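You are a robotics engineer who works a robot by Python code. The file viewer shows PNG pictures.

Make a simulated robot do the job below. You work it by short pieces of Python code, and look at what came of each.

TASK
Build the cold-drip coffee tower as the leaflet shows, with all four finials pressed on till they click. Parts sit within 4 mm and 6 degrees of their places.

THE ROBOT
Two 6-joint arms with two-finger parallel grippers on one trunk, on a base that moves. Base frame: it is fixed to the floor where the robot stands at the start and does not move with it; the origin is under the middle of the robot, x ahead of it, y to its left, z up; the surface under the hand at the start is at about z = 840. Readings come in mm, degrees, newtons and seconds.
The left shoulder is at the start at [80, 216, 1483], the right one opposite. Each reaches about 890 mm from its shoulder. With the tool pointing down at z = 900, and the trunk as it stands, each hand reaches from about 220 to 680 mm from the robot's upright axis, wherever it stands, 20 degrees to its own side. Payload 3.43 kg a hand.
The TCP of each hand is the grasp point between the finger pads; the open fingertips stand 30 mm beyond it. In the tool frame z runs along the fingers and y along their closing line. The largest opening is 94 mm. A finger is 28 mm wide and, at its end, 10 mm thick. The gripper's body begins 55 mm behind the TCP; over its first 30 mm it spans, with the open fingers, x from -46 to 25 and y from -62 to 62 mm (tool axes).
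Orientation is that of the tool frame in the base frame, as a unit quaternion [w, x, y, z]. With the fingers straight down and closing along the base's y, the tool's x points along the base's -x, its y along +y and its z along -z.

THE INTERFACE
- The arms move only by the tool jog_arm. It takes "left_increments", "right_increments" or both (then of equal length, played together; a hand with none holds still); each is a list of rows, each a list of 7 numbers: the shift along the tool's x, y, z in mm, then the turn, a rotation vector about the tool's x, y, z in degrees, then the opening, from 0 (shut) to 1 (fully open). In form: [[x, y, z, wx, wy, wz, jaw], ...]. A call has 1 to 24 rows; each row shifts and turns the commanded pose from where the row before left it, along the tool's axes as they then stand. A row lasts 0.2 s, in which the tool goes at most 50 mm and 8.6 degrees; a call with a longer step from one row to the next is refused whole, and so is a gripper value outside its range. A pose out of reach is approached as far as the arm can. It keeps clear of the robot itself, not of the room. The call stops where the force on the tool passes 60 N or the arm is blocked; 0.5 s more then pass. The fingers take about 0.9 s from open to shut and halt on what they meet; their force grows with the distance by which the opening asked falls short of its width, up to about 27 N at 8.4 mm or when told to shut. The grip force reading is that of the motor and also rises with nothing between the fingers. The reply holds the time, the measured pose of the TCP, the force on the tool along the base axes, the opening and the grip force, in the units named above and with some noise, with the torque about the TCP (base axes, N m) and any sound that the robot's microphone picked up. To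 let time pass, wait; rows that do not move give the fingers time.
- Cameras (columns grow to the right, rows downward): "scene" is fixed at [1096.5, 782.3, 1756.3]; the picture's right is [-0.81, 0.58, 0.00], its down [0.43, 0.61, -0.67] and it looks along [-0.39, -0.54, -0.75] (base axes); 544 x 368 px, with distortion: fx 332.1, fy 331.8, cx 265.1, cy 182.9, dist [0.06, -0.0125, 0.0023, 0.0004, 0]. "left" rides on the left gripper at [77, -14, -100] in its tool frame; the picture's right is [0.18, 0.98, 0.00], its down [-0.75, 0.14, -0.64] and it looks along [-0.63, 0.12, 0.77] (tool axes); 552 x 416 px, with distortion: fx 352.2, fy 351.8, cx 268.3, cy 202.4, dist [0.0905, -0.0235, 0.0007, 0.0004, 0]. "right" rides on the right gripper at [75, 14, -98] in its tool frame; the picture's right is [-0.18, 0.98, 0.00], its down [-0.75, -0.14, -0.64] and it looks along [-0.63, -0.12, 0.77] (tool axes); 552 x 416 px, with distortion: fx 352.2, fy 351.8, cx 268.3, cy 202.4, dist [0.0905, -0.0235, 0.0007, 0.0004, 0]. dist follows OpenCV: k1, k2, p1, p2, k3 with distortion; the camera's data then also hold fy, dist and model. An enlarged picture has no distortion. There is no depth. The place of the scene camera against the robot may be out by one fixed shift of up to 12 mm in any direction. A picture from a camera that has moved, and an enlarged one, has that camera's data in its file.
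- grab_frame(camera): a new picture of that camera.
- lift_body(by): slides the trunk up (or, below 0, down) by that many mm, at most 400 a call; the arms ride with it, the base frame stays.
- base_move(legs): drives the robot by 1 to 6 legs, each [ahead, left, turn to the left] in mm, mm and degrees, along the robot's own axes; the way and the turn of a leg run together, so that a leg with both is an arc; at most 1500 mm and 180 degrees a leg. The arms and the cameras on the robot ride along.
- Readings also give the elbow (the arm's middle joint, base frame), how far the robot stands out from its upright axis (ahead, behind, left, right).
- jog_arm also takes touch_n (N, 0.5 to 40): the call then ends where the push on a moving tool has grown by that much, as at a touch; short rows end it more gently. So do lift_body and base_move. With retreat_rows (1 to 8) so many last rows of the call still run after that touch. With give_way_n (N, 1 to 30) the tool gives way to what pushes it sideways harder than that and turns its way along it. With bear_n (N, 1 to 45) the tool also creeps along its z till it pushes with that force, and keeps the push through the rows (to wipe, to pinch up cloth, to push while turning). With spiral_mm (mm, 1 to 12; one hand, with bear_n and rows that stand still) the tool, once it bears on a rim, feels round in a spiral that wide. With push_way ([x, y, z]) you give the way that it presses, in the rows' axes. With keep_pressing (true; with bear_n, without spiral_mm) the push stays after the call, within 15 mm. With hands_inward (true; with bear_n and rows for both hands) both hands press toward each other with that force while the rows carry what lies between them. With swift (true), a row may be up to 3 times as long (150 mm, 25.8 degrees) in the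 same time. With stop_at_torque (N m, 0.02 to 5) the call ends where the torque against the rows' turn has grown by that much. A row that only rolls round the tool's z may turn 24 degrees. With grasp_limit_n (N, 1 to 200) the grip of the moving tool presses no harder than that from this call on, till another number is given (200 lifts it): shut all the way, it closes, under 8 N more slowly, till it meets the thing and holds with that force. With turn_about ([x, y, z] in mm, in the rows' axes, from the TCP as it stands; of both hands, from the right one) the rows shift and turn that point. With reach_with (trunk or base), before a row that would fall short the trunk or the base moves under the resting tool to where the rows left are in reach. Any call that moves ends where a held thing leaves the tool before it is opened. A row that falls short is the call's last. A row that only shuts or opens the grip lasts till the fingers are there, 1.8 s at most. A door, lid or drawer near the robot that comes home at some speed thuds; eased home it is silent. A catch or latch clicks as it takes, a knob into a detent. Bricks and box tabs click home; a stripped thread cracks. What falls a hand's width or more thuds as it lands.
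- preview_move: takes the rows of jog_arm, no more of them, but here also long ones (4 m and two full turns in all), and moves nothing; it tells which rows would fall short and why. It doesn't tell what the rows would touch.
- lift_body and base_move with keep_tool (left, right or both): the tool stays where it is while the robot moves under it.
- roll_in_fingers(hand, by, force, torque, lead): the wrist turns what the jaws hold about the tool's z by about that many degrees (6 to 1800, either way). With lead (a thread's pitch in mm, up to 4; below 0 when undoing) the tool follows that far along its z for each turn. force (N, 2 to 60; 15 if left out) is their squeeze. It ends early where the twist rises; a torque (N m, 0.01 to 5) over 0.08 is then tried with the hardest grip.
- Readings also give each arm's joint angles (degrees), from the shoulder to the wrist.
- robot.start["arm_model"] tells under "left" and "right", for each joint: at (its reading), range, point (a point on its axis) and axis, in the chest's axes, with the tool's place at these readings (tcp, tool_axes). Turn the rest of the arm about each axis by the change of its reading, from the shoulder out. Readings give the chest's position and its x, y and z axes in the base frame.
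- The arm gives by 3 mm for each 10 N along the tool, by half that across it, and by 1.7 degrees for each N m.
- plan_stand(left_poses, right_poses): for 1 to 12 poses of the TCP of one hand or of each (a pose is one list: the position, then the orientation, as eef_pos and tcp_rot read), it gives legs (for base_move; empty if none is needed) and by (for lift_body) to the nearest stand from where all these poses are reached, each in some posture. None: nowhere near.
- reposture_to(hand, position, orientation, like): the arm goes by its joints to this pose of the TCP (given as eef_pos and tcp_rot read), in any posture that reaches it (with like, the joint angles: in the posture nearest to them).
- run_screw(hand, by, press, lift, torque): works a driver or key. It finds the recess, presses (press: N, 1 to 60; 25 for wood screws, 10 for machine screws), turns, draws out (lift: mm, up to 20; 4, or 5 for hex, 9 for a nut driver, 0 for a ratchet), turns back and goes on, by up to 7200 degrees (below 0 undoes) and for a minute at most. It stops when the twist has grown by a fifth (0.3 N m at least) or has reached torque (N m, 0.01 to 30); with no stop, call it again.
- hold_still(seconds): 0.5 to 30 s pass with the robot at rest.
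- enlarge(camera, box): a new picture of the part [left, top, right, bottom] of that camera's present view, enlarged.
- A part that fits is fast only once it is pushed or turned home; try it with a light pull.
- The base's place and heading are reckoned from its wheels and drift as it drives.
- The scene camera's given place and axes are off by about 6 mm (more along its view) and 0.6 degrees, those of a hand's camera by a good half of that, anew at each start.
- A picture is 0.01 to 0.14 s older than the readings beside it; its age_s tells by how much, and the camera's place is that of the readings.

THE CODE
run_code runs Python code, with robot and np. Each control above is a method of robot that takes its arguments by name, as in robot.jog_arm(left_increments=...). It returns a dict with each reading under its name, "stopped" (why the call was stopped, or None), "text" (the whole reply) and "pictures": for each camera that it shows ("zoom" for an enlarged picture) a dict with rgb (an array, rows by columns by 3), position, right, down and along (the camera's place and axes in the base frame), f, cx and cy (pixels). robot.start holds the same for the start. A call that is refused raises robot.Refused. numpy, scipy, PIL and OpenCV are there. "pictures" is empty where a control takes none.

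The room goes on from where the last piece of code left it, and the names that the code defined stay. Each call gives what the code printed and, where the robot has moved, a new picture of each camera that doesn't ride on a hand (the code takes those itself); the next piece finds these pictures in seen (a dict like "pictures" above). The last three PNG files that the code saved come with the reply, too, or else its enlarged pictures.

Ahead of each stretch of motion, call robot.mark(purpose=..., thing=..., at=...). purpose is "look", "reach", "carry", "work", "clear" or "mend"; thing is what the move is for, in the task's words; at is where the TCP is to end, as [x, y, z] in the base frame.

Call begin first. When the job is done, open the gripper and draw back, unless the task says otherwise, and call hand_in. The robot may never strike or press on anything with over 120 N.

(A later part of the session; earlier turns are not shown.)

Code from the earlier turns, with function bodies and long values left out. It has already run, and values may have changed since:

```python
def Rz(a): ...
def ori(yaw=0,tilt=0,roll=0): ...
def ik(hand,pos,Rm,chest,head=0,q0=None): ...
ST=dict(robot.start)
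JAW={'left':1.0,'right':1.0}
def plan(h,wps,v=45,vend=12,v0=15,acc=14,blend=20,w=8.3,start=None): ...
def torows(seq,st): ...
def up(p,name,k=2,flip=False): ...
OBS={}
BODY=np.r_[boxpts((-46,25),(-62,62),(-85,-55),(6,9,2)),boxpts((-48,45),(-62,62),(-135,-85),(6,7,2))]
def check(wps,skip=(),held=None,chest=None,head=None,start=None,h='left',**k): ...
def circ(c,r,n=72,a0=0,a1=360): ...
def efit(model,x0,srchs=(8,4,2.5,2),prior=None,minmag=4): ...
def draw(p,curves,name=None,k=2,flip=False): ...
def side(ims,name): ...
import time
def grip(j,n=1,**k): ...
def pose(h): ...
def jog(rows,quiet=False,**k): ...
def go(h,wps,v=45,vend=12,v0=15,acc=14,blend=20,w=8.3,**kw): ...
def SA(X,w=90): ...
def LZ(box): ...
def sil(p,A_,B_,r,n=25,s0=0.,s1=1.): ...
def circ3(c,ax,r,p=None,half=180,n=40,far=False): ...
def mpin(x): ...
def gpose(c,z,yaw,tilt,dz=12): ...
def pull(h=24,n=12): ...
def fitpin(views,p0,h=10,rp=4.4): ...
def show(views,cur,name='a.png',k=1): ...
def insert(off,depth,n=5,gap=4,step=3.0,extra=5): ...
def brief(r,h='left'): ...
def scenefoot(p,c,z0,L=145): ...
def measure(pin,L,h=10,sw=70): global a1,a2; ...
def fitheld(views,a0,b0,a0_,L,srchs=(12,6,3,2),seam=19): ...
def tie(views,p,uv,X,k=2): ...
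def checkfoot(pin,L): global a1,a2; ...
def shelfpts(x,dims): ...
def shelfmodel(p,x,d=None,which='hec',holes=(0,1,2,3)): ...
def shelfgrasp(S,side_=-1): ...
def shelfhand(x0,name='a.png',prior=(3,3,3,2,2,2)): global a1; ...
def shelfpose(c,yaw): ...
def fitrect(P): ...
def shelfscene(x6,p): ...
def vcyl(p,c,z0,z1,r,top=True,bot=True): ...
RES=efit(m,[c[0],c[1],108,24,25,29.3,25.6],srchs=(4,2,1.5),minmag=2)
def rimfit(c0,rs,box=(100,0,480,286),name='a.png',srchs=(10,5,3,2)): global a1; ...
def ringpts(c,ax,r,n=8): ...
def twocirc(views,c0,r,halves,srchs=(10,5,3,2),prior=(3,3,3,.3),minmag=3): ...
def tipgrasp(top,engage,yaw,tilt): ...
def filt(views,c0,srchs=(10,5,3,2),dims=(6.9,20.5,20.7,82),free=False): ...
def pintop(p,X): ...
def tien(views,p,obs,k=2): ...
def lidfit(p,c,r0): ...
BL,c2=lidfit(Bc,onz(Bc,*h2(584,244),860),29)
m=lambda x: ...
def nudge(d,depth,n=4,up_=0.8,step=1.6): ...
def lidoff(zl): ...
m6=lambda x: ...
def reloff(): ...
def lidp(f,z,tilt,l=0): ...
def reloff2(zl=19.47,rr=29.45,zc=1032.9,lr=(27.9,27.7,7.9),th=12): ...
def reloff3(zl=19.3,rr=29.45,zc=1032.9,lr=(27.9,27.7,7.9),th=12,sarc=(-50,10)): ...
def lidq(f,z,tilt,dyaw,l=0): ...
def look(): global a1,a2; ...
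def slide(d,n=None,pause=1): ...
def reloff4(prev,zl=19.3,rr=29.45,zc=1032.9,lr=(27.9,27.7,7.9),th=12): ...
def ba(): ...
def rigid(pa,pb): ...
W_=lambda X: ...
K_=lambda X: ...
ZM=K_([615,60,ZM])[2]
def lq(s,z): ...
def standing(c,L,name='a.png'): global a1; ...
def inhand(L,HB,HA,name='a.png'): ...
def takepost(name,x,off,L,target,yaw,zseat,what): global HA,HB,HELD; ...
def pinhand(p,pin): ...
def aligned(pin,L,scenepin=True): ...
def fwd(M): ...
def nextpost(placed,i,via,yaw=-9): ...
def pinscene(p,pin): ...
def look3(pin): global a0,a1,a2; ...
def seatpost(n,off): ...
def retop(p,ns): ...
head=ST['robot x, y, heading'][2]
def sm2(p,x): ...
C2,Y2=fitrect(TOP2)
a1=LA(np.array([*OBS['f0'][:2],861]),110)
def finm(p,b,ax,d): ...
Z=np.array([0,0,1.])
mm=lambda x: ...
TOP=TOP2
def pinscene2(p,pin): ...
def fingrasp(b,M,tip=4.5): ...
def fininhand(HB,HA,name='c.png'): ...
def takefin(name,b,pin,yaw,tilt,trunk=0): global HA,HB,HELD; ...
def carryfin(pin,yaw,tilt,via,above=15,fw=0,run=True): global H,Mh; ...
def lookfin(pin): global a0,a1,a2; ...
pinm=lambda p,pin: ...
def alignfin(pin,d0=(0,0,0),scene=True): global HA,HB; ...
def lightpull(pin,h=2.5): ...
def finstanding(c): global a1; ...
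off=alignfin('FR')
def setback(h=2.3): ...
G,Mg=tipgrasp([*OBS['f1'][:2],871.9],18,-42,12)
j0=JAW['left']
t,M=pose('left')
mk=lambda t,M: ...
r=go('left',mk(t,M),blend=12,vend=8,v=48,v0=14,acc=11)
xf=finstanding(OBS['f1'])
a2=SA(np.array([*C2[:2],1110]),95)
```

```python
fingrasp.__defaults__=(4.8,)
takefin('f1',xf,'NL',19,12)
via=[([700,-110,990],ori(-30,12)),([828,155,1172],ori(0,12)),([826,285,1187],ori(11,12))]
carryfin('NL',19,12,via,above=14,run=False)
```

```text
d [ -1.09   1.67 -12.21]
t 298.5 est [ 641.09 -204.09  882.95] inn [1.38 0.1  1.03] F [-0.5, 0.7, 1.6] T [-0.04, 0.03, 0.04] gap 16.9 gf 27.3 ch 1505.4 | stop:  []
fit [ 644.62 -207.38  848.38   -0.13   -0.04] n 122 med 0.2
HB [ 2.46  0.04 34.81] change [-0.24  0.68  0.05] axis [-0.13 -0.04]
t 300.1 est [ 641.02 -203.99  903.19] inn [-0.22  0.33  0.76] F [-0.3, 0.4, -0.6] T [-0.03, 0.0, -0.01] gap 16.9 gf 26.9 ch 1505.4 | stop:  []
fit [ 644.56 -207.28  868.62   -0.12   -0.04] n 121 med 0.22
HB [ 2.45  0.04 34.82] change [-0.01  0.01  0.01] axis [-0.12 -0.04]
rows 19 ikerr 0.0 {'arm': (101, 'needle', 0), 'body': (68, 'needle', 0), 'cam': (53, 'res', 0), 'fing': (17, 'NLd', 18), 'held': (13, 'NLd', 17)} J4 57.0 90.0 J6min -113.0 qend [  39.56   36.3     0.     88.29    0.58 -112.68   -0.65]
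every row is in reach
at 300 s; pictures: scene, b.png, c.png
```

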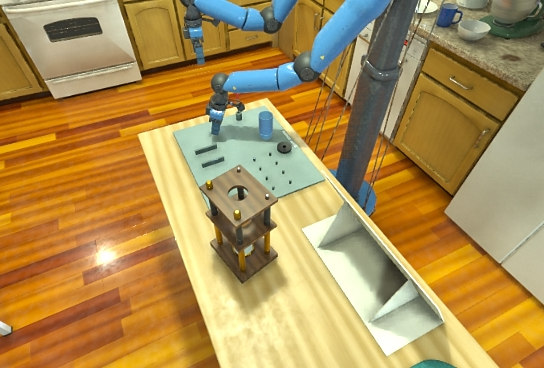

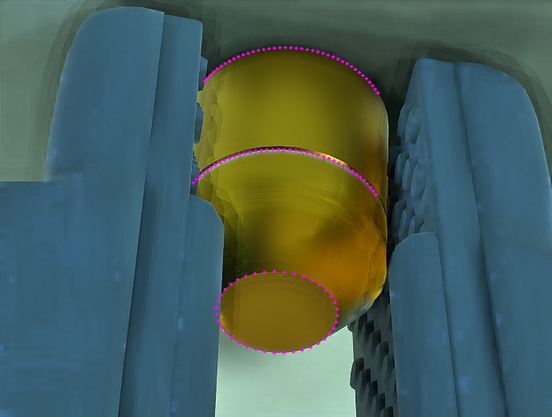

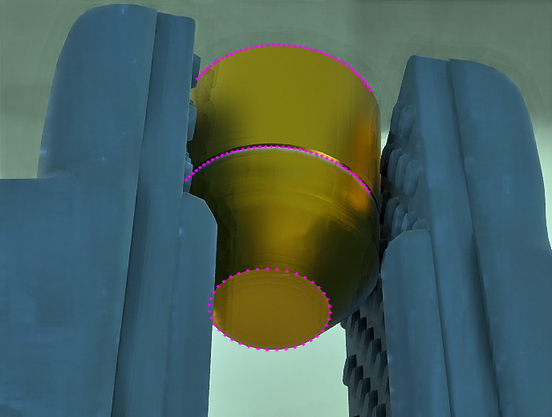

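```python
carryfin('NL',19,12,via,above=14); lookfin('NL'); off=alignfin('NL')
```

```text
rows 19 ikerr 0.0 {'arm': (101, 'needle', 0), 'body': (68, 'needle', 0), 'cam': (53, 'res', 0), 'fing': (17, 'NLd', 18), 'held': (13, 'NLd', 17)} J4 57.0 90.0 J6min -113.0 qend [  39.56   36.3     0.     88.29    0.58 -112.68   -0.65]
every row is in reach
t 304.2 est [ 790.69  367.93 1184.53] inn [-0.42 -0.07 -0.39] F [1.0, 0.5, -0.4] T [-0.02, 0.03, 0.04] gap 16.9 gf 27.0 ch 1505.4 | stop:  []
fit [ 795.3   369.36 1150.     -0.04   -0.1 ] n 118 med 0.17
HB [ 2.47  0.05 34.78] change [ 0.02  0.   -0.05] axis [-0.04 -0.1 ]
fit [-0.92 -0.91  0.54] n 81 med 0.11
shelf tie [-0.92 -0.91  0.54]
fit [-0.9  -0.93  0.52  0.29  0.3 ] n 140 med 0.21
pin shift [0.29 0.3 ] off [  1.43   1.25 -14.32]
at 304 s; pictures: scene, c.png, b.png, a.png
```

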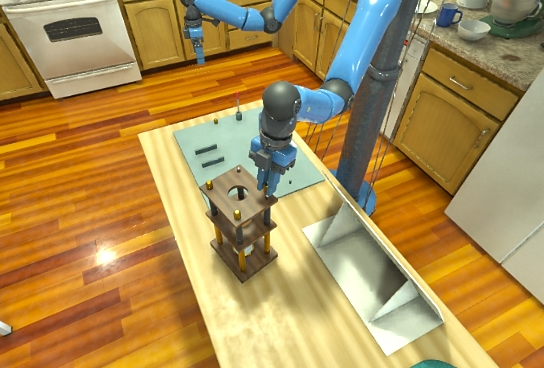

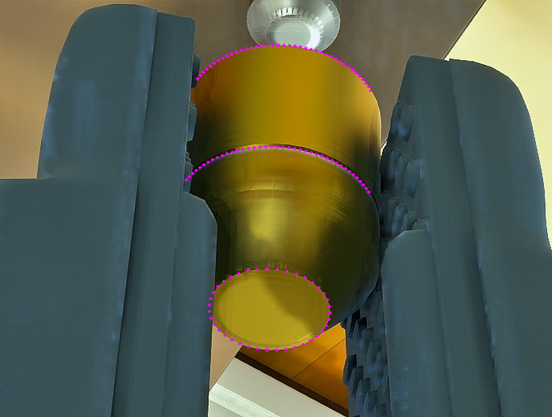

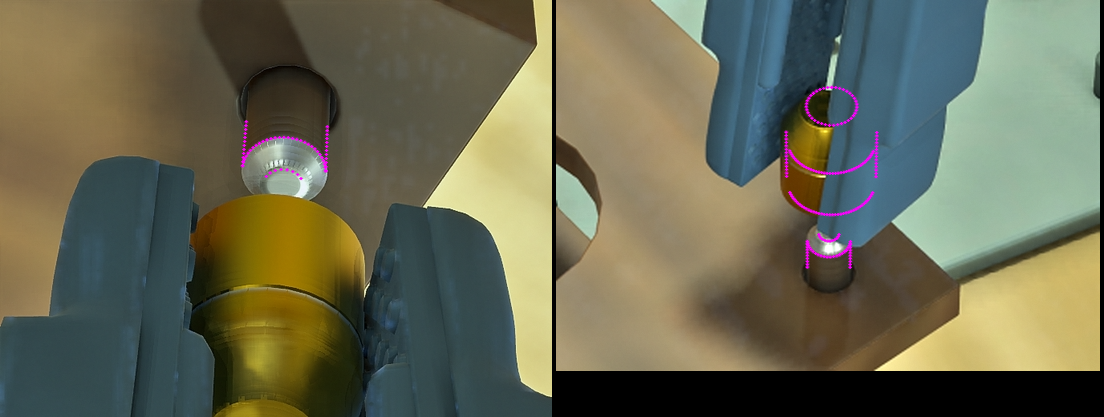

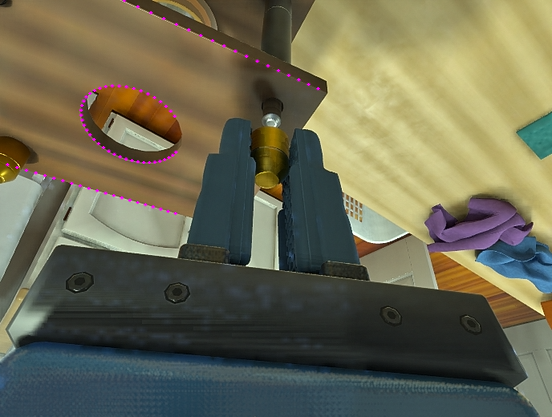

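```python
r=insert([0.5,1.5,off[2]],12.7,n=6,extra=4,step=2.5)
lookfin('NL'); side([a1['rgb'],a2['rgb']],'c.png')
if 'snap' in r['text']: r=lightpull('NL')
```

```text
t 307.4 est [ 791.47  369.03 1158.43] inn None F [-0.5, -0.5, 0.4] T [-0.01, -0.03, 0.02] gap 16.9 gf 26.9 ch 1505.3 | stop: stopped in row 12 (left hand): the force on the tool changed by as much as was asked ['heard: snap']
past the top by 12.3 of 12.7
t 309.2 est [ 790.96  368.75 1160.7 ] inn [-1.01 -0.56 -0.46] F [1.1, -0.2, -2.8] T [-0.02, -0.03, 0.04] gap 16.9 gf 26.6 ch 1505.3 | stop:  ['left_mean force: [0.1, -0.11, -1.43]']
rose 2.268534555009637
at 309 s; pictures: scene, c.png, a.png, b.png
```

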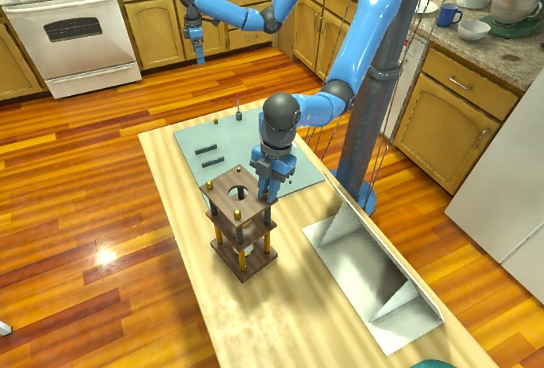

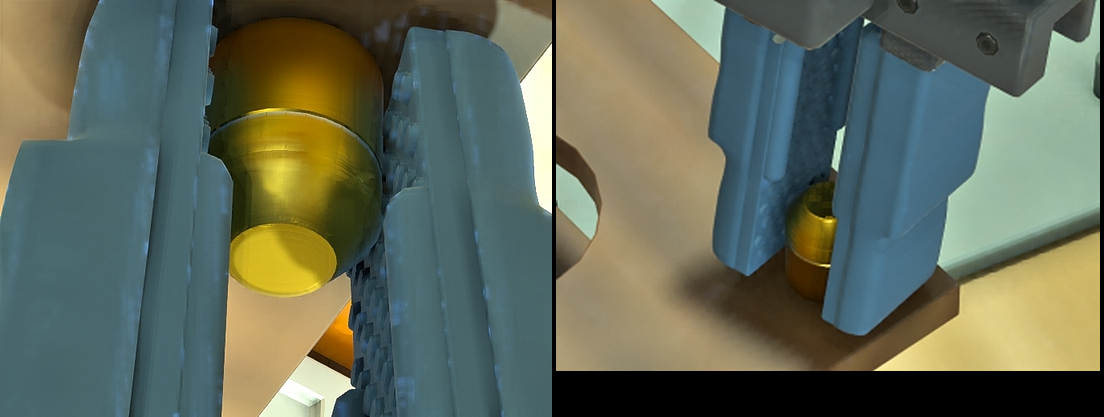

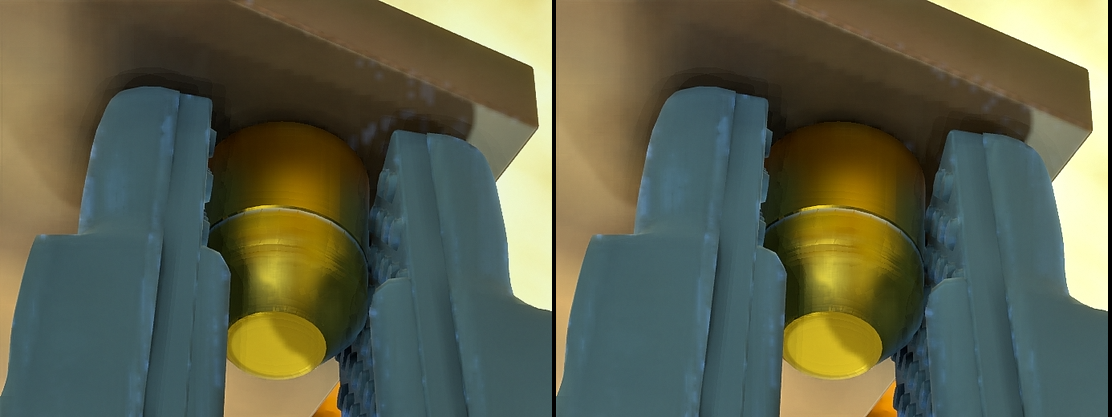

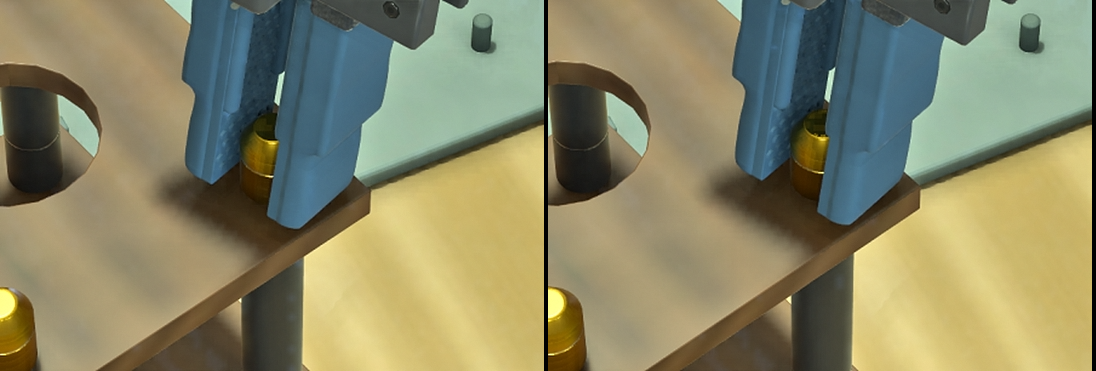

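```python
OBS['NLd'][2]=9; OBS['NLd'][4]=1147
t,M=pose('left'); t=t-[0,0,2.3]
j0=JAW['left']; JAW['left']=0.45
for yw in (-53,-65,-75):
    G,Mg=tipgrasp([*OBS['f2'][:2],871.9],17.5,yw,15)
    mk=lambda t,M:[(t+[3,0,32],M,0.45),([826,285,1188],ori(9,13),0.45),([820,160,1168],ori(-5,14),0.45),([720,-90,1050],ori(yw*.6,15),0.45),(G+[22,22,75],Mg,0.45),(G+[0,0,10],Mg,0.45)]
    check(mk(t,M)+[(G,Mg,0.2)],skip=('f2','sh2'),blend=12,start=(t,M),v=48,v0=14,acc=11)
JAW['left']=j0
for tl in (14,15,16):
    G_,M_=tipgrasp([*TOP['NR'][:2],1136.2+14+23],18,7,tl); q,e_,P=ik('left',G_,M_,ST['chest position'],head,np.array(ST['left_joint angles'])); print(tl,G_,e_,q)
```

```text
rows 21 ikerr 0.0 {'arm': (24, 'needle', 20), 'body': (6, 'needle', 18), 'cam': (10, 'needle', 20), 'fing': (12, 'NLd', 2)} J4 36.0 94.0 J6min -113.0 qend [-33.7   33.8    0.    36.16  -0.08 -54.97   0.34]
rows 21 ikerr 0.0 {'arm': (30, 'needle', 20), 'body': (3, 'needle', 20), 'cam': (27, 'needle', 20), 'fing': (12, 'NLd', 2)} J4 35.0 94.0 J6min -113.0 qend [-32.36  34.24   0.    35.36   4.1  -55.05 -14.96]
rows 21 ikerr 0.0 {'arm': (37, 'needle', 20), 'body': (15, 'needle', 20), 'cam': (42, 'needle', 20), 'fing': (12, 'NLd', 2)} J4 33.0 93.0 J6min -113.0 qend [-31.3   35.43   0.    33.19   7.41 -55.1  -27.63]
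14 [ 798.55  248.59 1184.31] 2.1628777305267846e-13 [  27.29   32.12    0.     95.57    0.18 -113.7    -0.6 ]
15 [ 798.21  248.55 1184.18] 2.527762117218971e-13 [  27.29   31.52    0.     96.44    0.19 -112.97   -0.6 ]
16 [ 797.88  248.5  1184.04] 1.7590910331418933e-13 [  27.3    30.92    0.     97.3     0.21 -112.22   -0.6 ]
at 309 s; pictures: none, as the robot has not moved
```

```python
print(np.unique(BODY.round(),axis=0)[[0,-1]],BODY.min(0),BODY.max(0))
for z in np.unique(BODY[:,2].round()): B_=BODY[np.abs(BODY[:,2]-z)<.6]; print(z,B_.min(0)[:2],B_.max(0)[:2])
JAW['left']=0.45
for yw in (-80,-88,-95):
    G,Mg=tipgrasp([*OBS['f2'][:2],871.9],17.5,yw,14)
    mk=lambda t,M:[(t+[3,0,32],M,0.45),([826,285,1188],ori(7,13),0.45),([820,160,1168],ori(-12,14),0.45),([725,-90,1050],ori(yw*.62,14),0.45),(G+[30,18,70],Mg,0.45),(G+[0,0,10],Mg,0.45)]
    check(mk(t,M)+[(G,Mg,0.2)],skip=('f2','sh2'),blend=12,start=(t,M),v=48,v0=14,acc=11)
JAW['left']=j0
p=SA(np.array([*OBS['needle'][:2],920]),70); c=OBS['needle'][:2]; draw(p,[circ([*c,ZM],12,24),circ([*c,987],6.5,16)],'a.png',k=2)
```

```text
[[ -48.  -62. -135.]
 [  45.   62.  -85.]] [ -48.  -62. -135.] [ 45.  62. -55.]
-135.0 [-48. -62.] [45. 62.]
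-85.0 [-48. -62.] [45. 62.]
-55.0 [-46. -62.] [25. 62.]
rows 21 ikerr 0.0 {'arm': (41, 'needle', 20), 'body': (19, 'needle', 20), 'cam': (49, 'needle', 20), 'fing': (12, 'NLd', 2)} J4 29.0 92.0 J6min -113.0 qend [-31.    37.56   0.    29.39   8.35 -54.99 -33.48]
rows 21 ikerr 0.0 {'arm': (46, 'needle', 20), 'body': (25, 'needle', 20), 'cam': (62, 'needle', 20), 'fing': (12, 'NLd', 2)} J4 25.0 92.0 J6min -113.0 qend [-30.31  39.77   0.    25.13  10.6  -54.27 -43.49]
rows 21 ikerr 0.0 {'arm': (50, 'needle', 20), 'body': (29, 'needle', 20), 'cam': (72, 'needle', 20), 'fing': (12, 'NLd', 2)} J4 18.0 92.0 J6min -113.0 qend [-29.77  43.47   0.    17.7   12.69 -51.98 -52.66]
at 309 s; pictures: a.png
```

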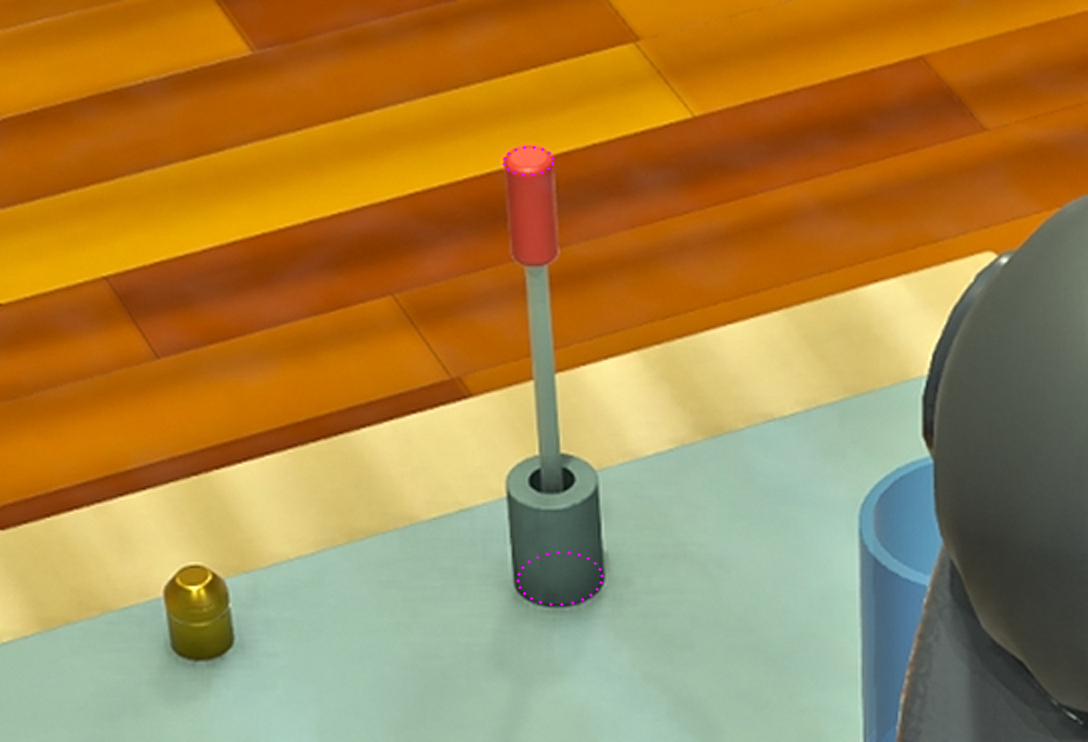

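```python
r=setback(); t,M=pose('left')
robot.mark(purpose='clear',thing='finial',at=(t+[3,0,32]).tolist())
r=grip(0.45); t,M=pose('left'); yw=-84
G,Mg=tipgrasp([*OBS['f2'][:2],871.9],17.5,yw,14)
W=mk(t,M); check(W,skip=('f2','sh2'),blend=12,v=48,v0=14,acc=11)
seq,st=plan('left',W,blend=12,vend=8,v=48,v0=14,acc=11); pv=robot.preview_move(left_increments=torows(seq,st))['text']; print(pv); assert 'every row' in pv
robot.mark(purpose='reach',thing='finial',at=G.tolist())
r=go('left',W,blend=12,vend=8,v=48,v0=14,acc=11); time.sleep(.6)
xf=finstanding(OBS['f2']); a2=SA(np.array([*C2[:2],1110]),95); side([a2['rgb'],SA(np.array([560,-270,930]),100)['rgb']],'b.png')
```

```text
t 310.3 est [ 790.93  368.83 1158.45] inn [-0.09  0.25  1.03] F [1.3, -0.4, 0.8] T [0.01, -0.07, -0.04] gap 16.9 gf 26.9 ch 1505.4 | stop:  []
t 311.1 est [ 790.92  368.84 1158.39] inn [-0.05  0.01 -0.21] F [0.0, 0.7, 1.4] T [0.02, 0.04, -0.01] gap 41.8 gf 0.3 ch 1505.4 | stop:  ['left_mean force: [0.16, -0.17, 1.2]']
rows 21 ikerr 0.0 {'arm': (46, 'needle', 20), 'body': (23, 'needle', 20), 'cam': (55, 'needle', 20), 'fing': (11, 'NLd', 2)} J4 34.0 92.0 J6min -113.0 qend [-30.6   36.21   0.    33.94   9.06 -58.77 -37.73]
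every row is in reach
t 315.9 est [ 600.86 -281.97  894.62] inn [ 1.05 -1.57  1.76] F [-0.6, 0.4, 0.6] T [0.0, -0.02, 0.01] gap 41.9 gf 0.1 ch 1505.4 | stop:  []
fit [ 599.83 -286.04  849.05] n 147 med 0.37
vs known [-1.4  -0.06] -0.09628188973454144
at 316 s; pictures: scene, a.png, b.png
```

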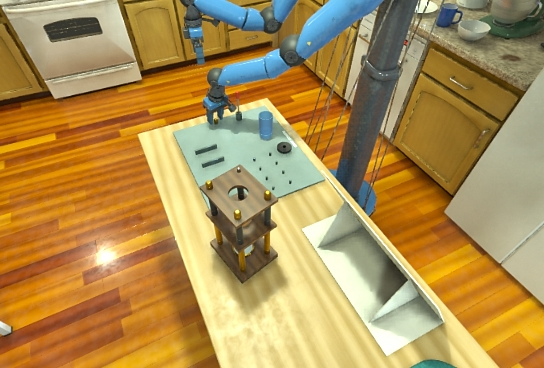

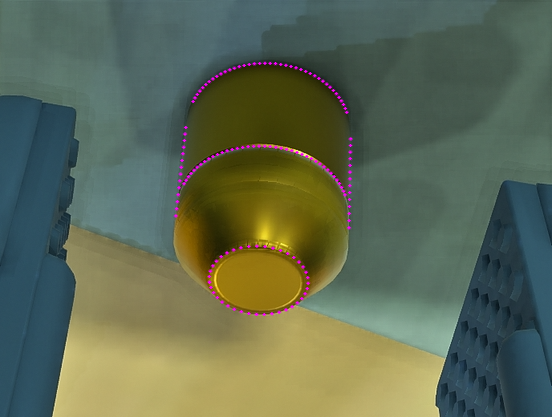

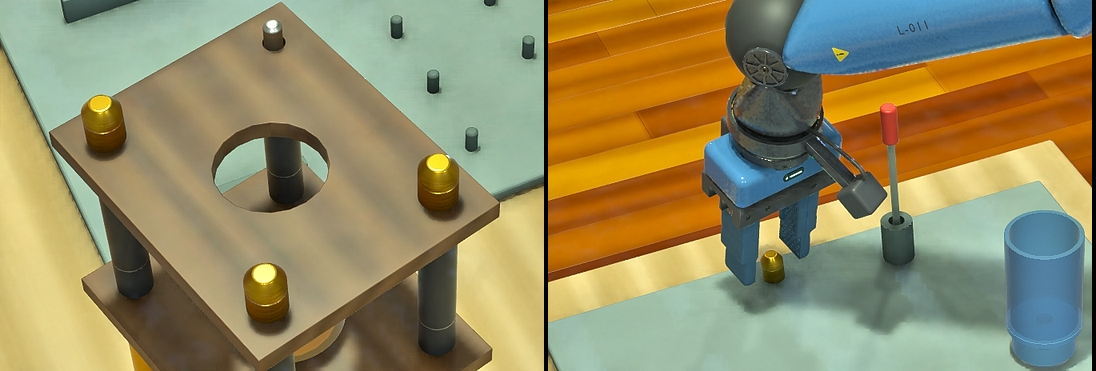

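```python
fingrasp.__defaults__=(5.2,)
takefin('f2',xf,'NR',7,14)
via=[([650,-235,990],ori(-72,14)),([735,-60,1075],ori(-42,14)),([808,150,1172],ori(-5,14))]
carryfin('NR',7,14,via,above=13,run=False)
```

```text
d [ -1.41   1.74 -11.28]
t 317.8 est [ 599.55 -280.11  883.09] inn [ 0.25  0.3  -0.63] F [-0.3, -0.4, 1.1] T [-0.01, -0.02, 0.02] gap 17.0 gf 26.6 ch 1505.4 | stop:  []
fit [ 600.35 -287.36  848.98    0.04   -0.  ] n 115 med 0.22
HB [ 1.29 -0.09 34.86] change [-1.3   0.38  0.4 ] axis [ 0.04 -0.  ]
t 319.4 est [ 599.56 -280.16  903.35] inn [ 0.03 -0.16  0.82] F [0.4, -0.2, 0.2] T [0.02, -0.01, 0.0] gap 17.0 gf 27.3 ch 1505.4 | stop:  []
fit [ 600.41 -287.42  869.22   -0.06    0.04] n 113 med 0.21
HB [ 1.29 -0.06 34.87] change [-0.    0.03  0.02] axis [-0.06  0.04]
rows 18 ikerr 0.0 {'arm': (60, 'needle', 0), 'body': (28, 'needle', 0), 'cam': (62, 'needle', 0), 'fing': (15, 'NRd', 16), 'held': (12, 'NRd', 16)} J4 45.0 96.0 J6min -114.0 qend [  27.32   31.73    0.     96.03    0.02 -113.6    -0.73]
every row is in reach
at 319 s; pictures: scene, b.png, c.png
```

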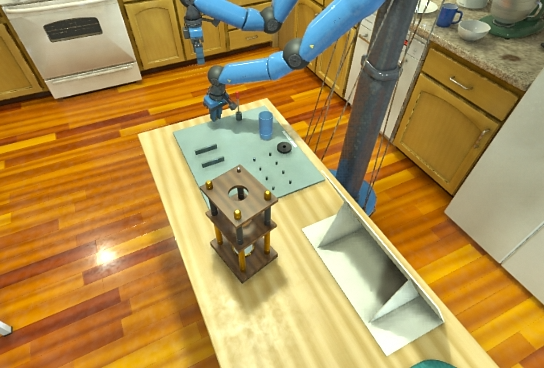

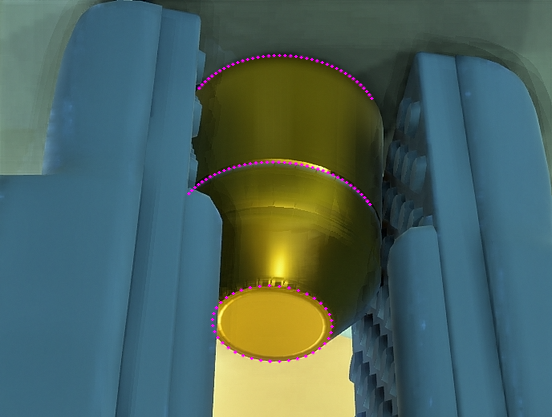

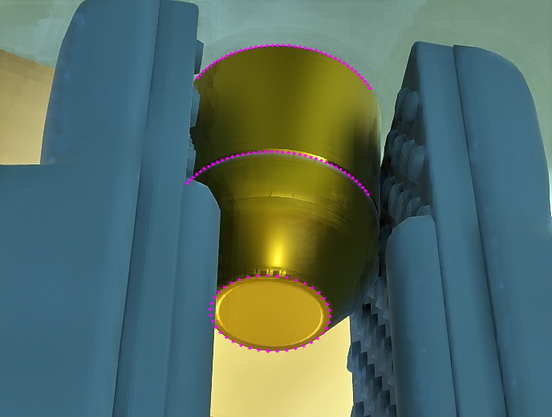

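```python
via=[([650,-235,990],ori(-72,14)),([735,-60,1075],ori(-42,14)),([808,150,1176],ori(-5,14))]
carryfin('NR',7,14,via,above=13); lookfin('NR'); off=alignfin('NR')
```

```text
rows 18 ikerr 0.0 {'arm': (60, 'needle', 0), 'body': (28, 'needle', 0), 'cam': (62, 'needle', 0), 'fing': (15, 'NRd', 16), 'held': (12, 'NRd', 16)} J4 45.0 96.0 J6min -114.0 qend [  27.32   31.73    0.     96.03    0.02 -113.6    -0.73]
every row is in reach
t 323.2 est [ 799.13  248.71 1182.01] inn [ 2.9  -0.06 -1.32] F [0.0, 0.2, -1.2] T [0.0, 0.02, 0.0] gap 17.0 gf 26.4 ch 1505.4 | stop:  []
fit [ 806.56  249.56 1147.66    0.18    0.17] n 119 med 0.21
HB [ 1.18 -0.03 35.13] change [-0.11  0.02  0.26] axis [0.18 0.17]
fit [-1.05 -1.07  0.18] n 79 med 0.24
shelf tie [-1.05 -1.07  0.18]
fit [-0.96 -0.95  0.02  1.14  0.15] n 136 med 0.29
pin shift [1.14 0.15] off [ -1.     1.24 -11.48]
at 323 s; pictures: scene, c.png, b.png, a.png
```

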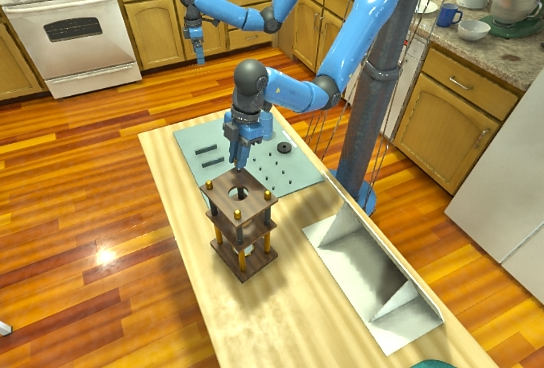

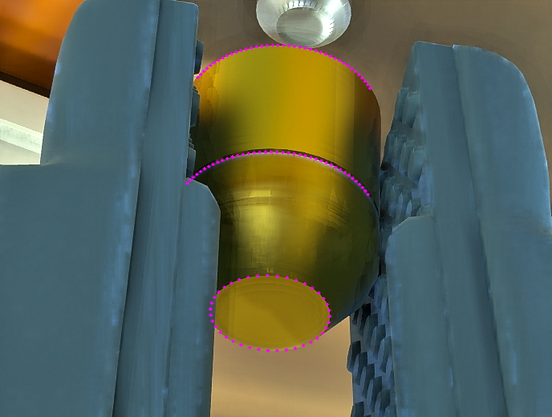

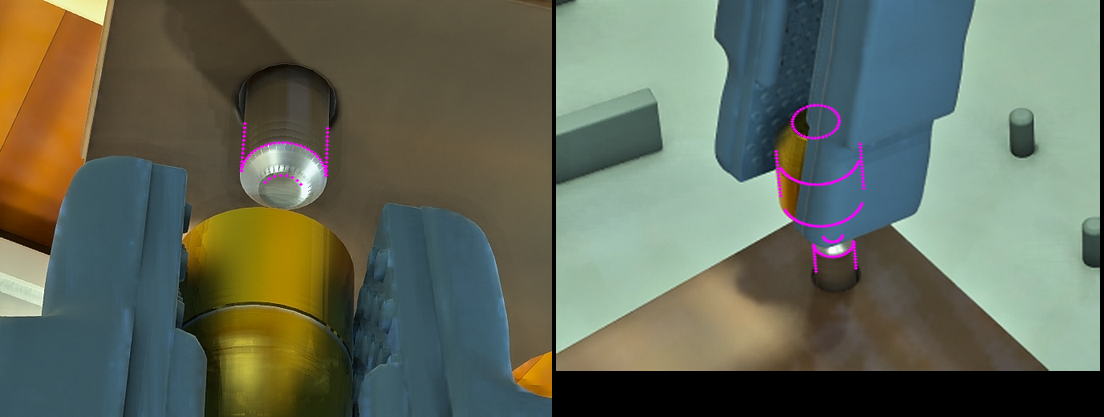

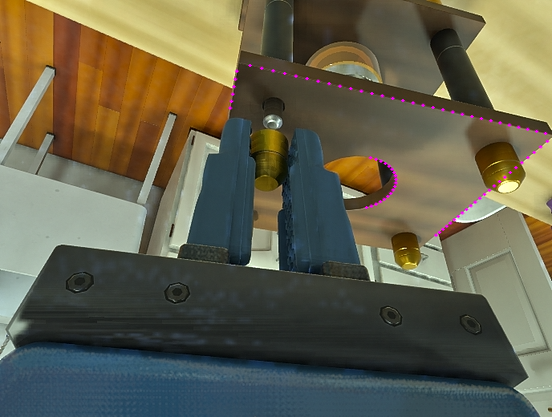

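```python
r=insert([-1.4,1.4,off[2]],12.7,n=6,extra=4,step=2.5)
lookfin('NR'); side([a1['rgb'],a2['rgb']],'c.png')
if 'snap' in r['text']: r=lightpull('NR')
```

```text
t 326.2 est [ 796.48  249.68 1158.89] inn None F [0.2, -0.1, 1.0] T [0.02, -0.01, 0.0] gap 17.0 gf 27.3 ch 1505.3 | stop: stopped in row 11 (left hand): the force on the tool changed by as much as was asked ['heard: snap']
past the top by 11.7 of 12.7
t 327.2 est [ 796.43  250.06 1160.59] inn [-0.09  0.76 -1.6 ] F [1.2, 0.1, -2.2] T [0.03, 0.01, 0.01] gap 17.0 gf 27.1 ch 1505.3 | stop:  ['left_mean force: [0.13, -0.01, -2.19]']
rose 1.694059084565879
at 327 s; pictures: scene, c.png, a.png, b.png
```

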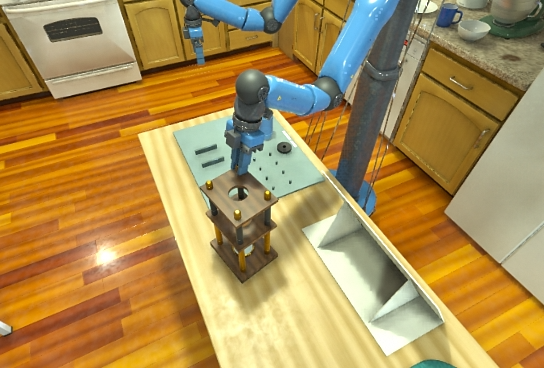

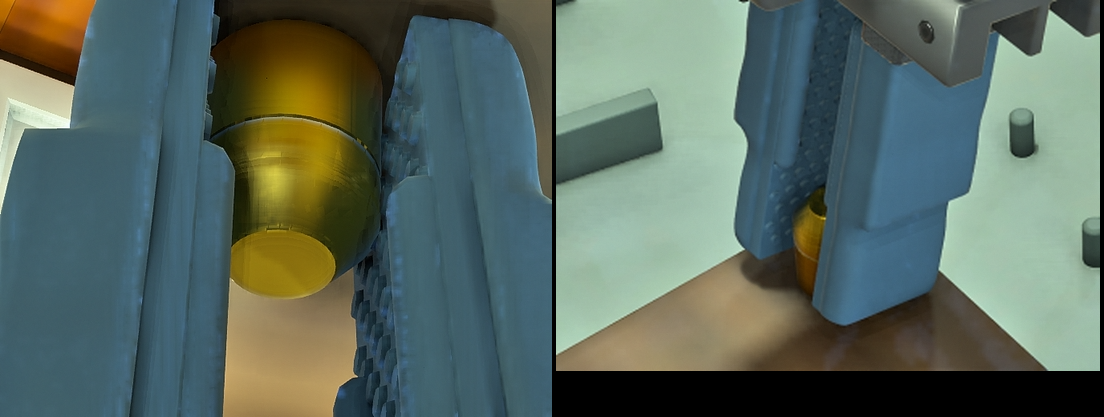

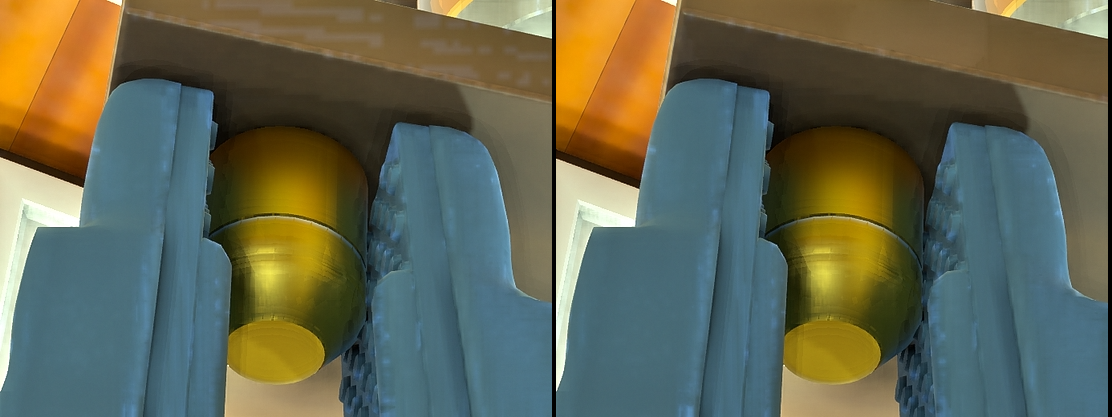

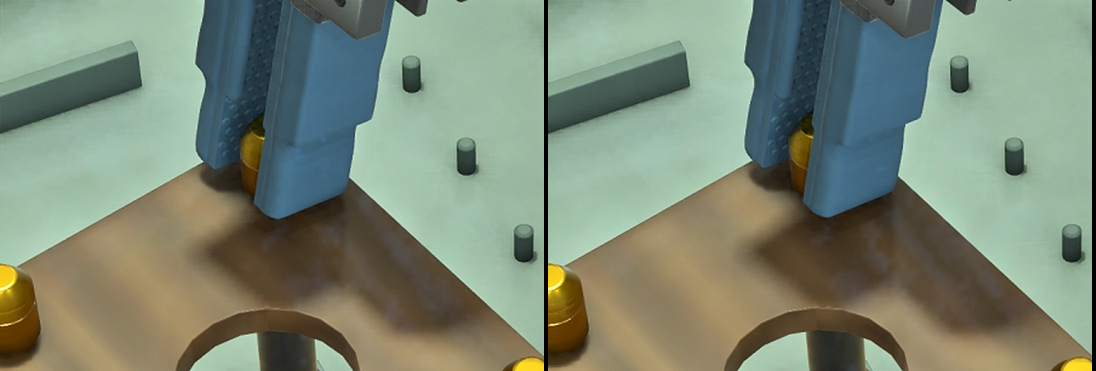

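```python
OBS['NRd'][2]=9; OBS['NRd'][4]=1147
q0=np.array(ST['left_joint angles']); chest=ST['chest position']; print(RES,BL)
for z,tls in ((1245,(14,17,20,24)),(1290,(18,22,26,30)),(1345,(30,35,40,45,50))):
    for tl in tls:
        o=[]
        for p in ([845.5,313],[850,200],[830,120]):
            yw=np.degrees(np.arctan2(p[1]-176,p[0]-255)); q,e_,P=ik('left',[*p,z],ori(yw,tl),chest,head,q0); o.append((round(e_,1),int(q[3]),round(q[5],1)))
        print(z,tl,o)
for nm,c,z,tls in (('res',RES[:2],935,(17,20,24)),('needle',OBS['needle'][:2],985,(35,40,45,50)),('lid',BL[:2],890,(20,24,28))):
    for tl in tls:
        yw=np.degrees(np.arctan2(c[1]-176,c[0]-255)); q,e_,P=ik('left',[*c,z],ori(yw,tl),chest,head,q0); print(nm,round(yw),tl,round(e_,1),q)
p=SA(np.array([*RES[:2],905]),55); up(p,'a.png')
```

```text
[476.96 -85.13 111.29  27.56  24.89  29.49  25.94] [464.45  24.96 868.46  29.14   7.31  12.47]
1245 14 [(0.0, 82, np.float64(-114.2)), (2.9, 86, np.float64(-115.0)), (12.2, 91, np.float64(-115.0))]
1245 17 [(0.0, 85, np.float64(-112.3)), (0.0, 88, np.float64(-113.8)), (4.5, 93, np.float64(-115.0))]
1245 20 [(0.0, 88, np.float64(-110.3)), (0.0, 91, np.float64(-111.8)), (0.0, 95, np.float64(-114.1))]
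1245 24 [(0.0, 91, np.float64(-107.4)), (0.0, 94, np.float64(-108.8)), (0.0, 99, np.float64(-111.0))]
1290 18 [(7.6, 87, np.float64(-115.0)), (13.4, 91, np.float64(-115.0)), (22.4, 96, np.float64(-115.0))]
1290 22 [(0.0, 91, np.float64(-114.3)), (3.1, 94, np.float64(-115.0)), (11.7, 99, np.float64(-115.0))]
1290 26 [(0.0, 94, np.float64(-111.5)), (0.0, 97, np.float64(-112.9)), (0.8, 101, np.float64(-115.0))]
1290 30 [(0.0, 97, np.float64(-108.3)), (0.0, 100, np.float64(-109.7)), (0.0, 104, np.float64(-112.0))]
1345 30 [(0.0, 97, np.float64(-114.8)), (4.5, 100, np.float64(-115.0)), (12.8, 105, np.float64(-115.0))]
1345 35 [(0.0, 101, np.float64(-110.8)), (0.0, 104, np.float64(-112.3)), (0.0, 108, np.float64(-114.6))]
1345 40 [(0.0, 105, np.float64(-106.4)), (0.0, 107, np.float64(-107.8)), (0.0, 111, np.float64(-110.1))]
1345 45 [(0.0, 108, np.float64(-101.6)), (0.0, 110, np.float64(-102.9)), (0.0, 114, np.float64(-105.1))]
1345 50 [(0.0, 110, np.float64(-96.3)), (0.0, 112, np.float64(-97.6)), (0.0, 116, np.float64(-99.7))]
res -50 17 0.0 [-30.15 -11.72   0.   106.19  -0.03 -77.47   0.12]
res -50 20 0.0 [-30.16 -13.3    0.   106.95  -0.03 -73.65   0.12]
res -50 24 0.0 [-30.16 -15.34   0.   107.69  -0.05 -68.35   0.14]
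needle -60 35 0.0 [-40.32   3.27   0.    94.65  -0.06 -62.92   0.12]
needle -60 40 0.0 [-40.32   1.01   0.    95.32  -0.07 -56.33   0.13]
needle -60 45 0.0 [-40.33  -1.04   0.    95.44  -0.09 -49.4    0.15]
needle -60 50 0.0 [-40.33  -2.83   0.    95.    -0.12 -42.17   0.17]
lid -36 20 0.0 [-16.32 -25.45   0.   107.65  -0.04 -62.21   0.13]
lid -36 24 0.0 [-16.32 -27.25   0.   107.71  -0.05 -56.47   0.15]
lid -36 28 0.0 [-16.33 -28.9    0.   107.44  -0.08 -50.55   0.17]
at 327 s; pictures: a.png
```

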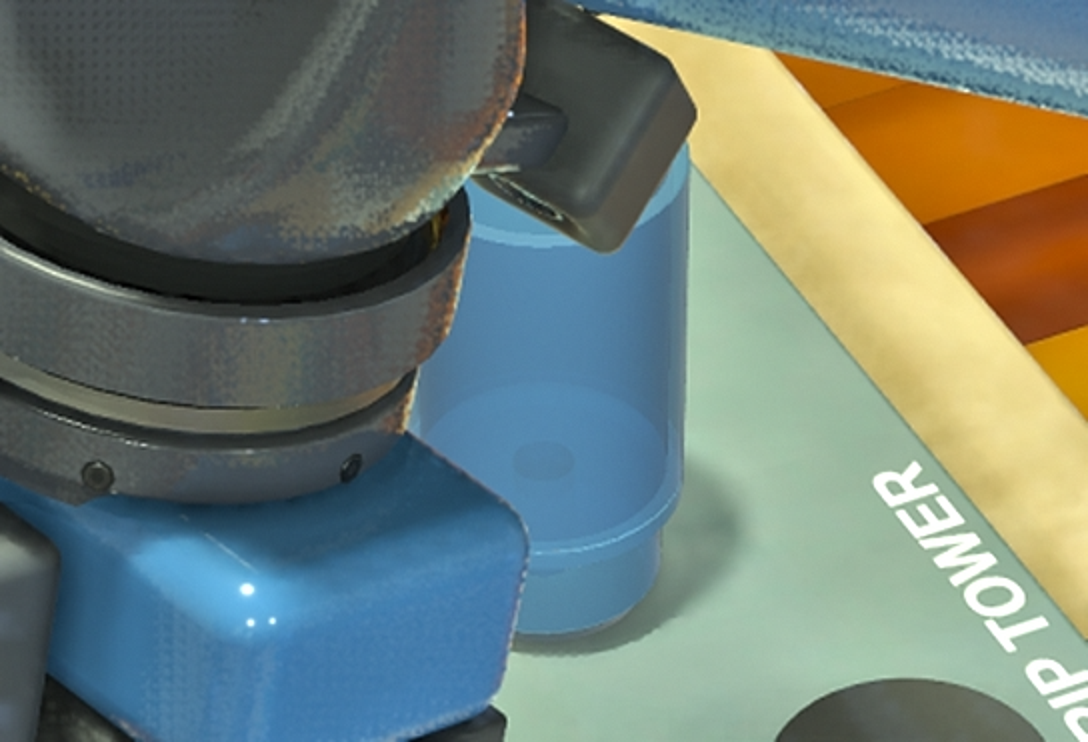

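```python
t,M=pose('left'); t=t-[0,0,2]
ZR=958.0
G,Mg=gpose(OBS['res'][:2],ZR,-48,20,dz=14); print(G)
OBS['res'][2]=29.5; OBS['res'][4]=958.5
mk=lambda t,M:[(t-fwd(M)*34+[0,0,12],ori(5,19),0.45),([690,140,1125],ori(-10,22),0.65),([520,-20,1040],ori(-38,21),0.9),(G-Mg[:,2]*55,Mg,0.9),(G,Mg,0.9)]
j0=JAW['left']; JAW['left']=0.45; check(mk(t,M),skip=('sh2',),blend=16,start=(t,M)); JAW['left']=j0
seq,st=plan('left',mk(t,M),blend=16,vend=8); print(robot.preview_move(left_increments=torows(seq,st))['text'])
```

```text
[473.55 -81.34 958.  ]
rows 15 ikerr 0.0 {'arm': (83, 'res', 14), 'body': (46, 'res', 14), 'cam': (78, 'res', 14), 'fing': (11, 'NRd', 0)} J4 99.0 127.0 J6min -111.0 qend [-30.62 -14.17   0.   111.8   -0.77 -77.65   2.25]
every row is in reach
at 327 s; pictures: scene
```

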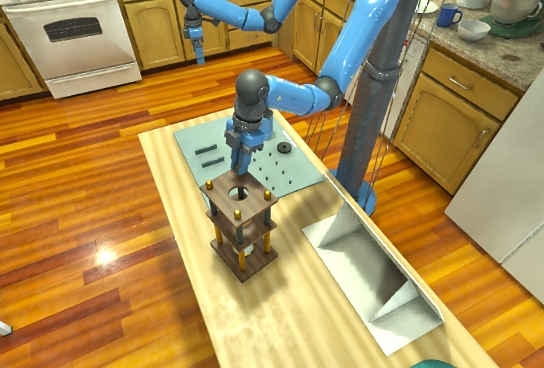

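```python
r=setback(1.8); t,M=pose('left')
robot.mark(purpose='clear',thing='finial',at=(t-fwd(M)*34+[0,0,12]).tolist())
r=grip(0.45); t,M=pose('left')
G,Mg=gpose(OBS['res'][:2],ZR-6,-48,20,dz=11); W=mk(t,M); check(W,skip=('sh2',),blend=16)
robot.mark(purpose='reach',thing='blue reservoir',at=G.tolist())
r=go('left',W,blend=16,vend=8); time.sleep(.6)
a1=LZ([0,0,552,416]); c=OBS['res'][:2]
draw(a1,[circ([*c,ZR],29.5,48),circ([*c,ZR],25.9,48),circ([*c,ZM+25],29.5,48),circ([*c,ZM],24.9,48)],'a.png',k=2)
a2=SA(np.array([*c,905]),55); a3=SA(np.array([*C2[:2],1110]),95); side([a2['rgb'],a3['rgb']],'b.png')
```

```text
t 328.0 est [ 796.33  250.02 1158.56] inn [-0.29 -0.13  0.21] F [-0.4, -0.5, 0.3] T [0.01, -0.02, 0.02] gap 17.0 gf 27.5 ch 1505.4 | stop:  []
t 329.1 est [ 796.32  250.22 1158.52] inn [-0.07  0.78 -0.14] F [0.0, -0.4, -0.4] T [-0.02, -0.01, 0.04] gap 42.2 gf 0.1 ch 1505.4 | stop:  ['left_mean force: [0.09, -0.07, 0.05]']
rows 15 ikerr 0.0 {'arm': (77, 'res', 14), 'body': (40, 'res', 14), 'cam': (73, 'res', 14), 'fing': (11, 'NRd', 0)} J4 99.0 127.0 J6min -111.0 qend [-30.5  -14.     0.   110.57  -0.73 -76.59   2.15]
t 333.4 est [474.76 -82.56 951.95] inn [ 0.76 -0.64 -0.08] F [-1.0, 0.0, 0.1] T [0.01, 0.0, -0.02] gap 84.4 gf 0.1 ch 1505.4 | stop:  []
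at 333 s; pictures: scene, a.png, b.png
```

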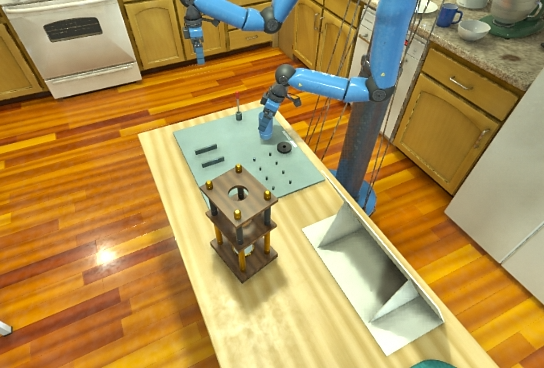

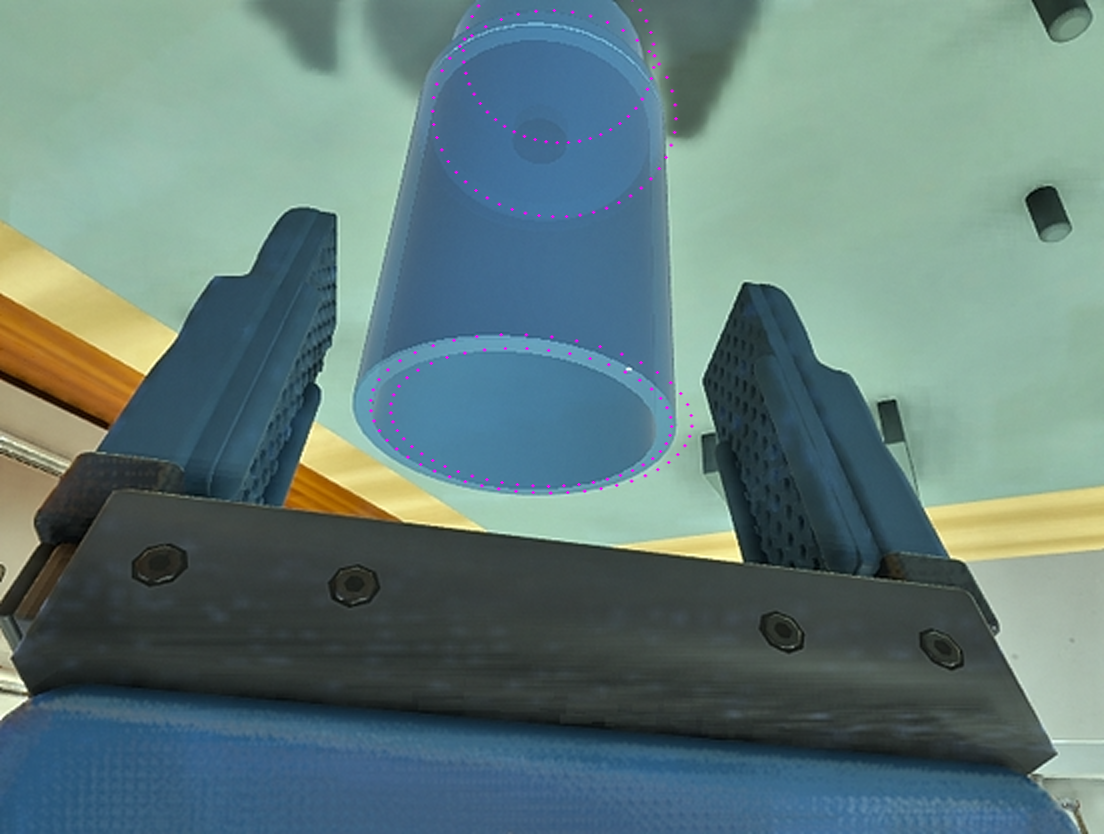

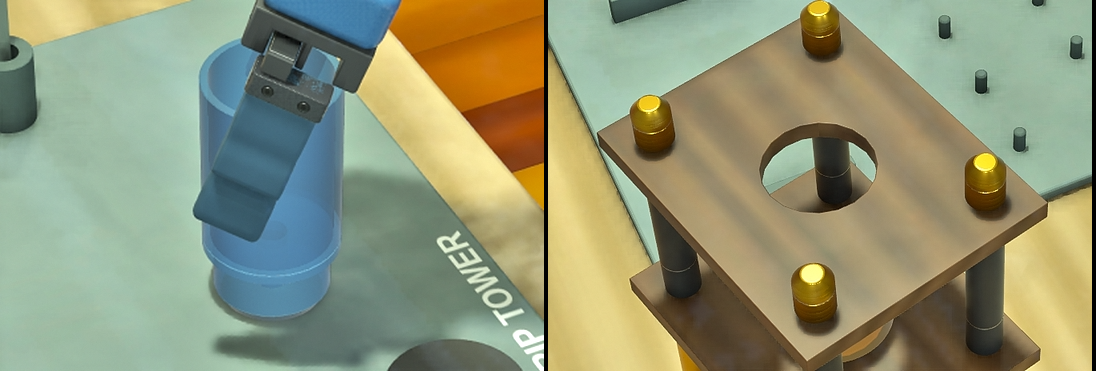

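```python
a1=LZ([130,0,390,260]); t,M=pose('left')
def resm(p,b,ax,d,inner=True):
    "b: middle of spigot's bottom; d: height, shoulder, outer r, bore r, spigot r"
    Hh,hs,ro,ri,rs=d; b=np.array(b,float); tp=b+ax*Hh
    return sil(p,b+ax*hs,tp,ro,24,0.08,0.95)+[circ3(tp,ax,ro,p,180,60),circ3(tp,ax,ri,p,180,60),circ3(b+ax*hs,ax,ro,p,75)]+sil(p,b,b+ax*hs,rs,8,0.1,0.55)+[circ3(b,ax,rs,p,75)]
c=np.array(c)+Rz(-48)@np.array([0,-2.5,0])[:3] if False else OBS['res'][:2]+(Rz(-48)@np.array([0,-2.8,0]))[:2]
def mp(x):
    b=np.array([x[0],x[1],ZM]); b2=b+[x[7],x[8],0]
    o=resm(a1,b,Z,x[2:7]); s=resm(a2,b2,Z,x[2:7]); return o+s[:2]+s[4:]
x=efit(mp,[c[0],c[1],109,25,29.5,25.9,24.9,0,0],srchs=(10,5,3,2),prior=[3,3,2,3,.5,.5,.5,1.5,1.5],minmag=2.5); XR=x
ah=LZ([225,30,315,110])
side([draw(a1,[X for p,X in mp(x) if p is a1],k=1),draw(a2,[X for p,X in mp(x) if p is a2],k=1)],'a.png'); up(ah,'b.png')
```

```text
fit [475.21 -87.52 109.6   26.07  29.73  26.13  24.76  -1.93  -3.32] n 366 med 0.33
at 333 s; pictures: a.png, b.png
```

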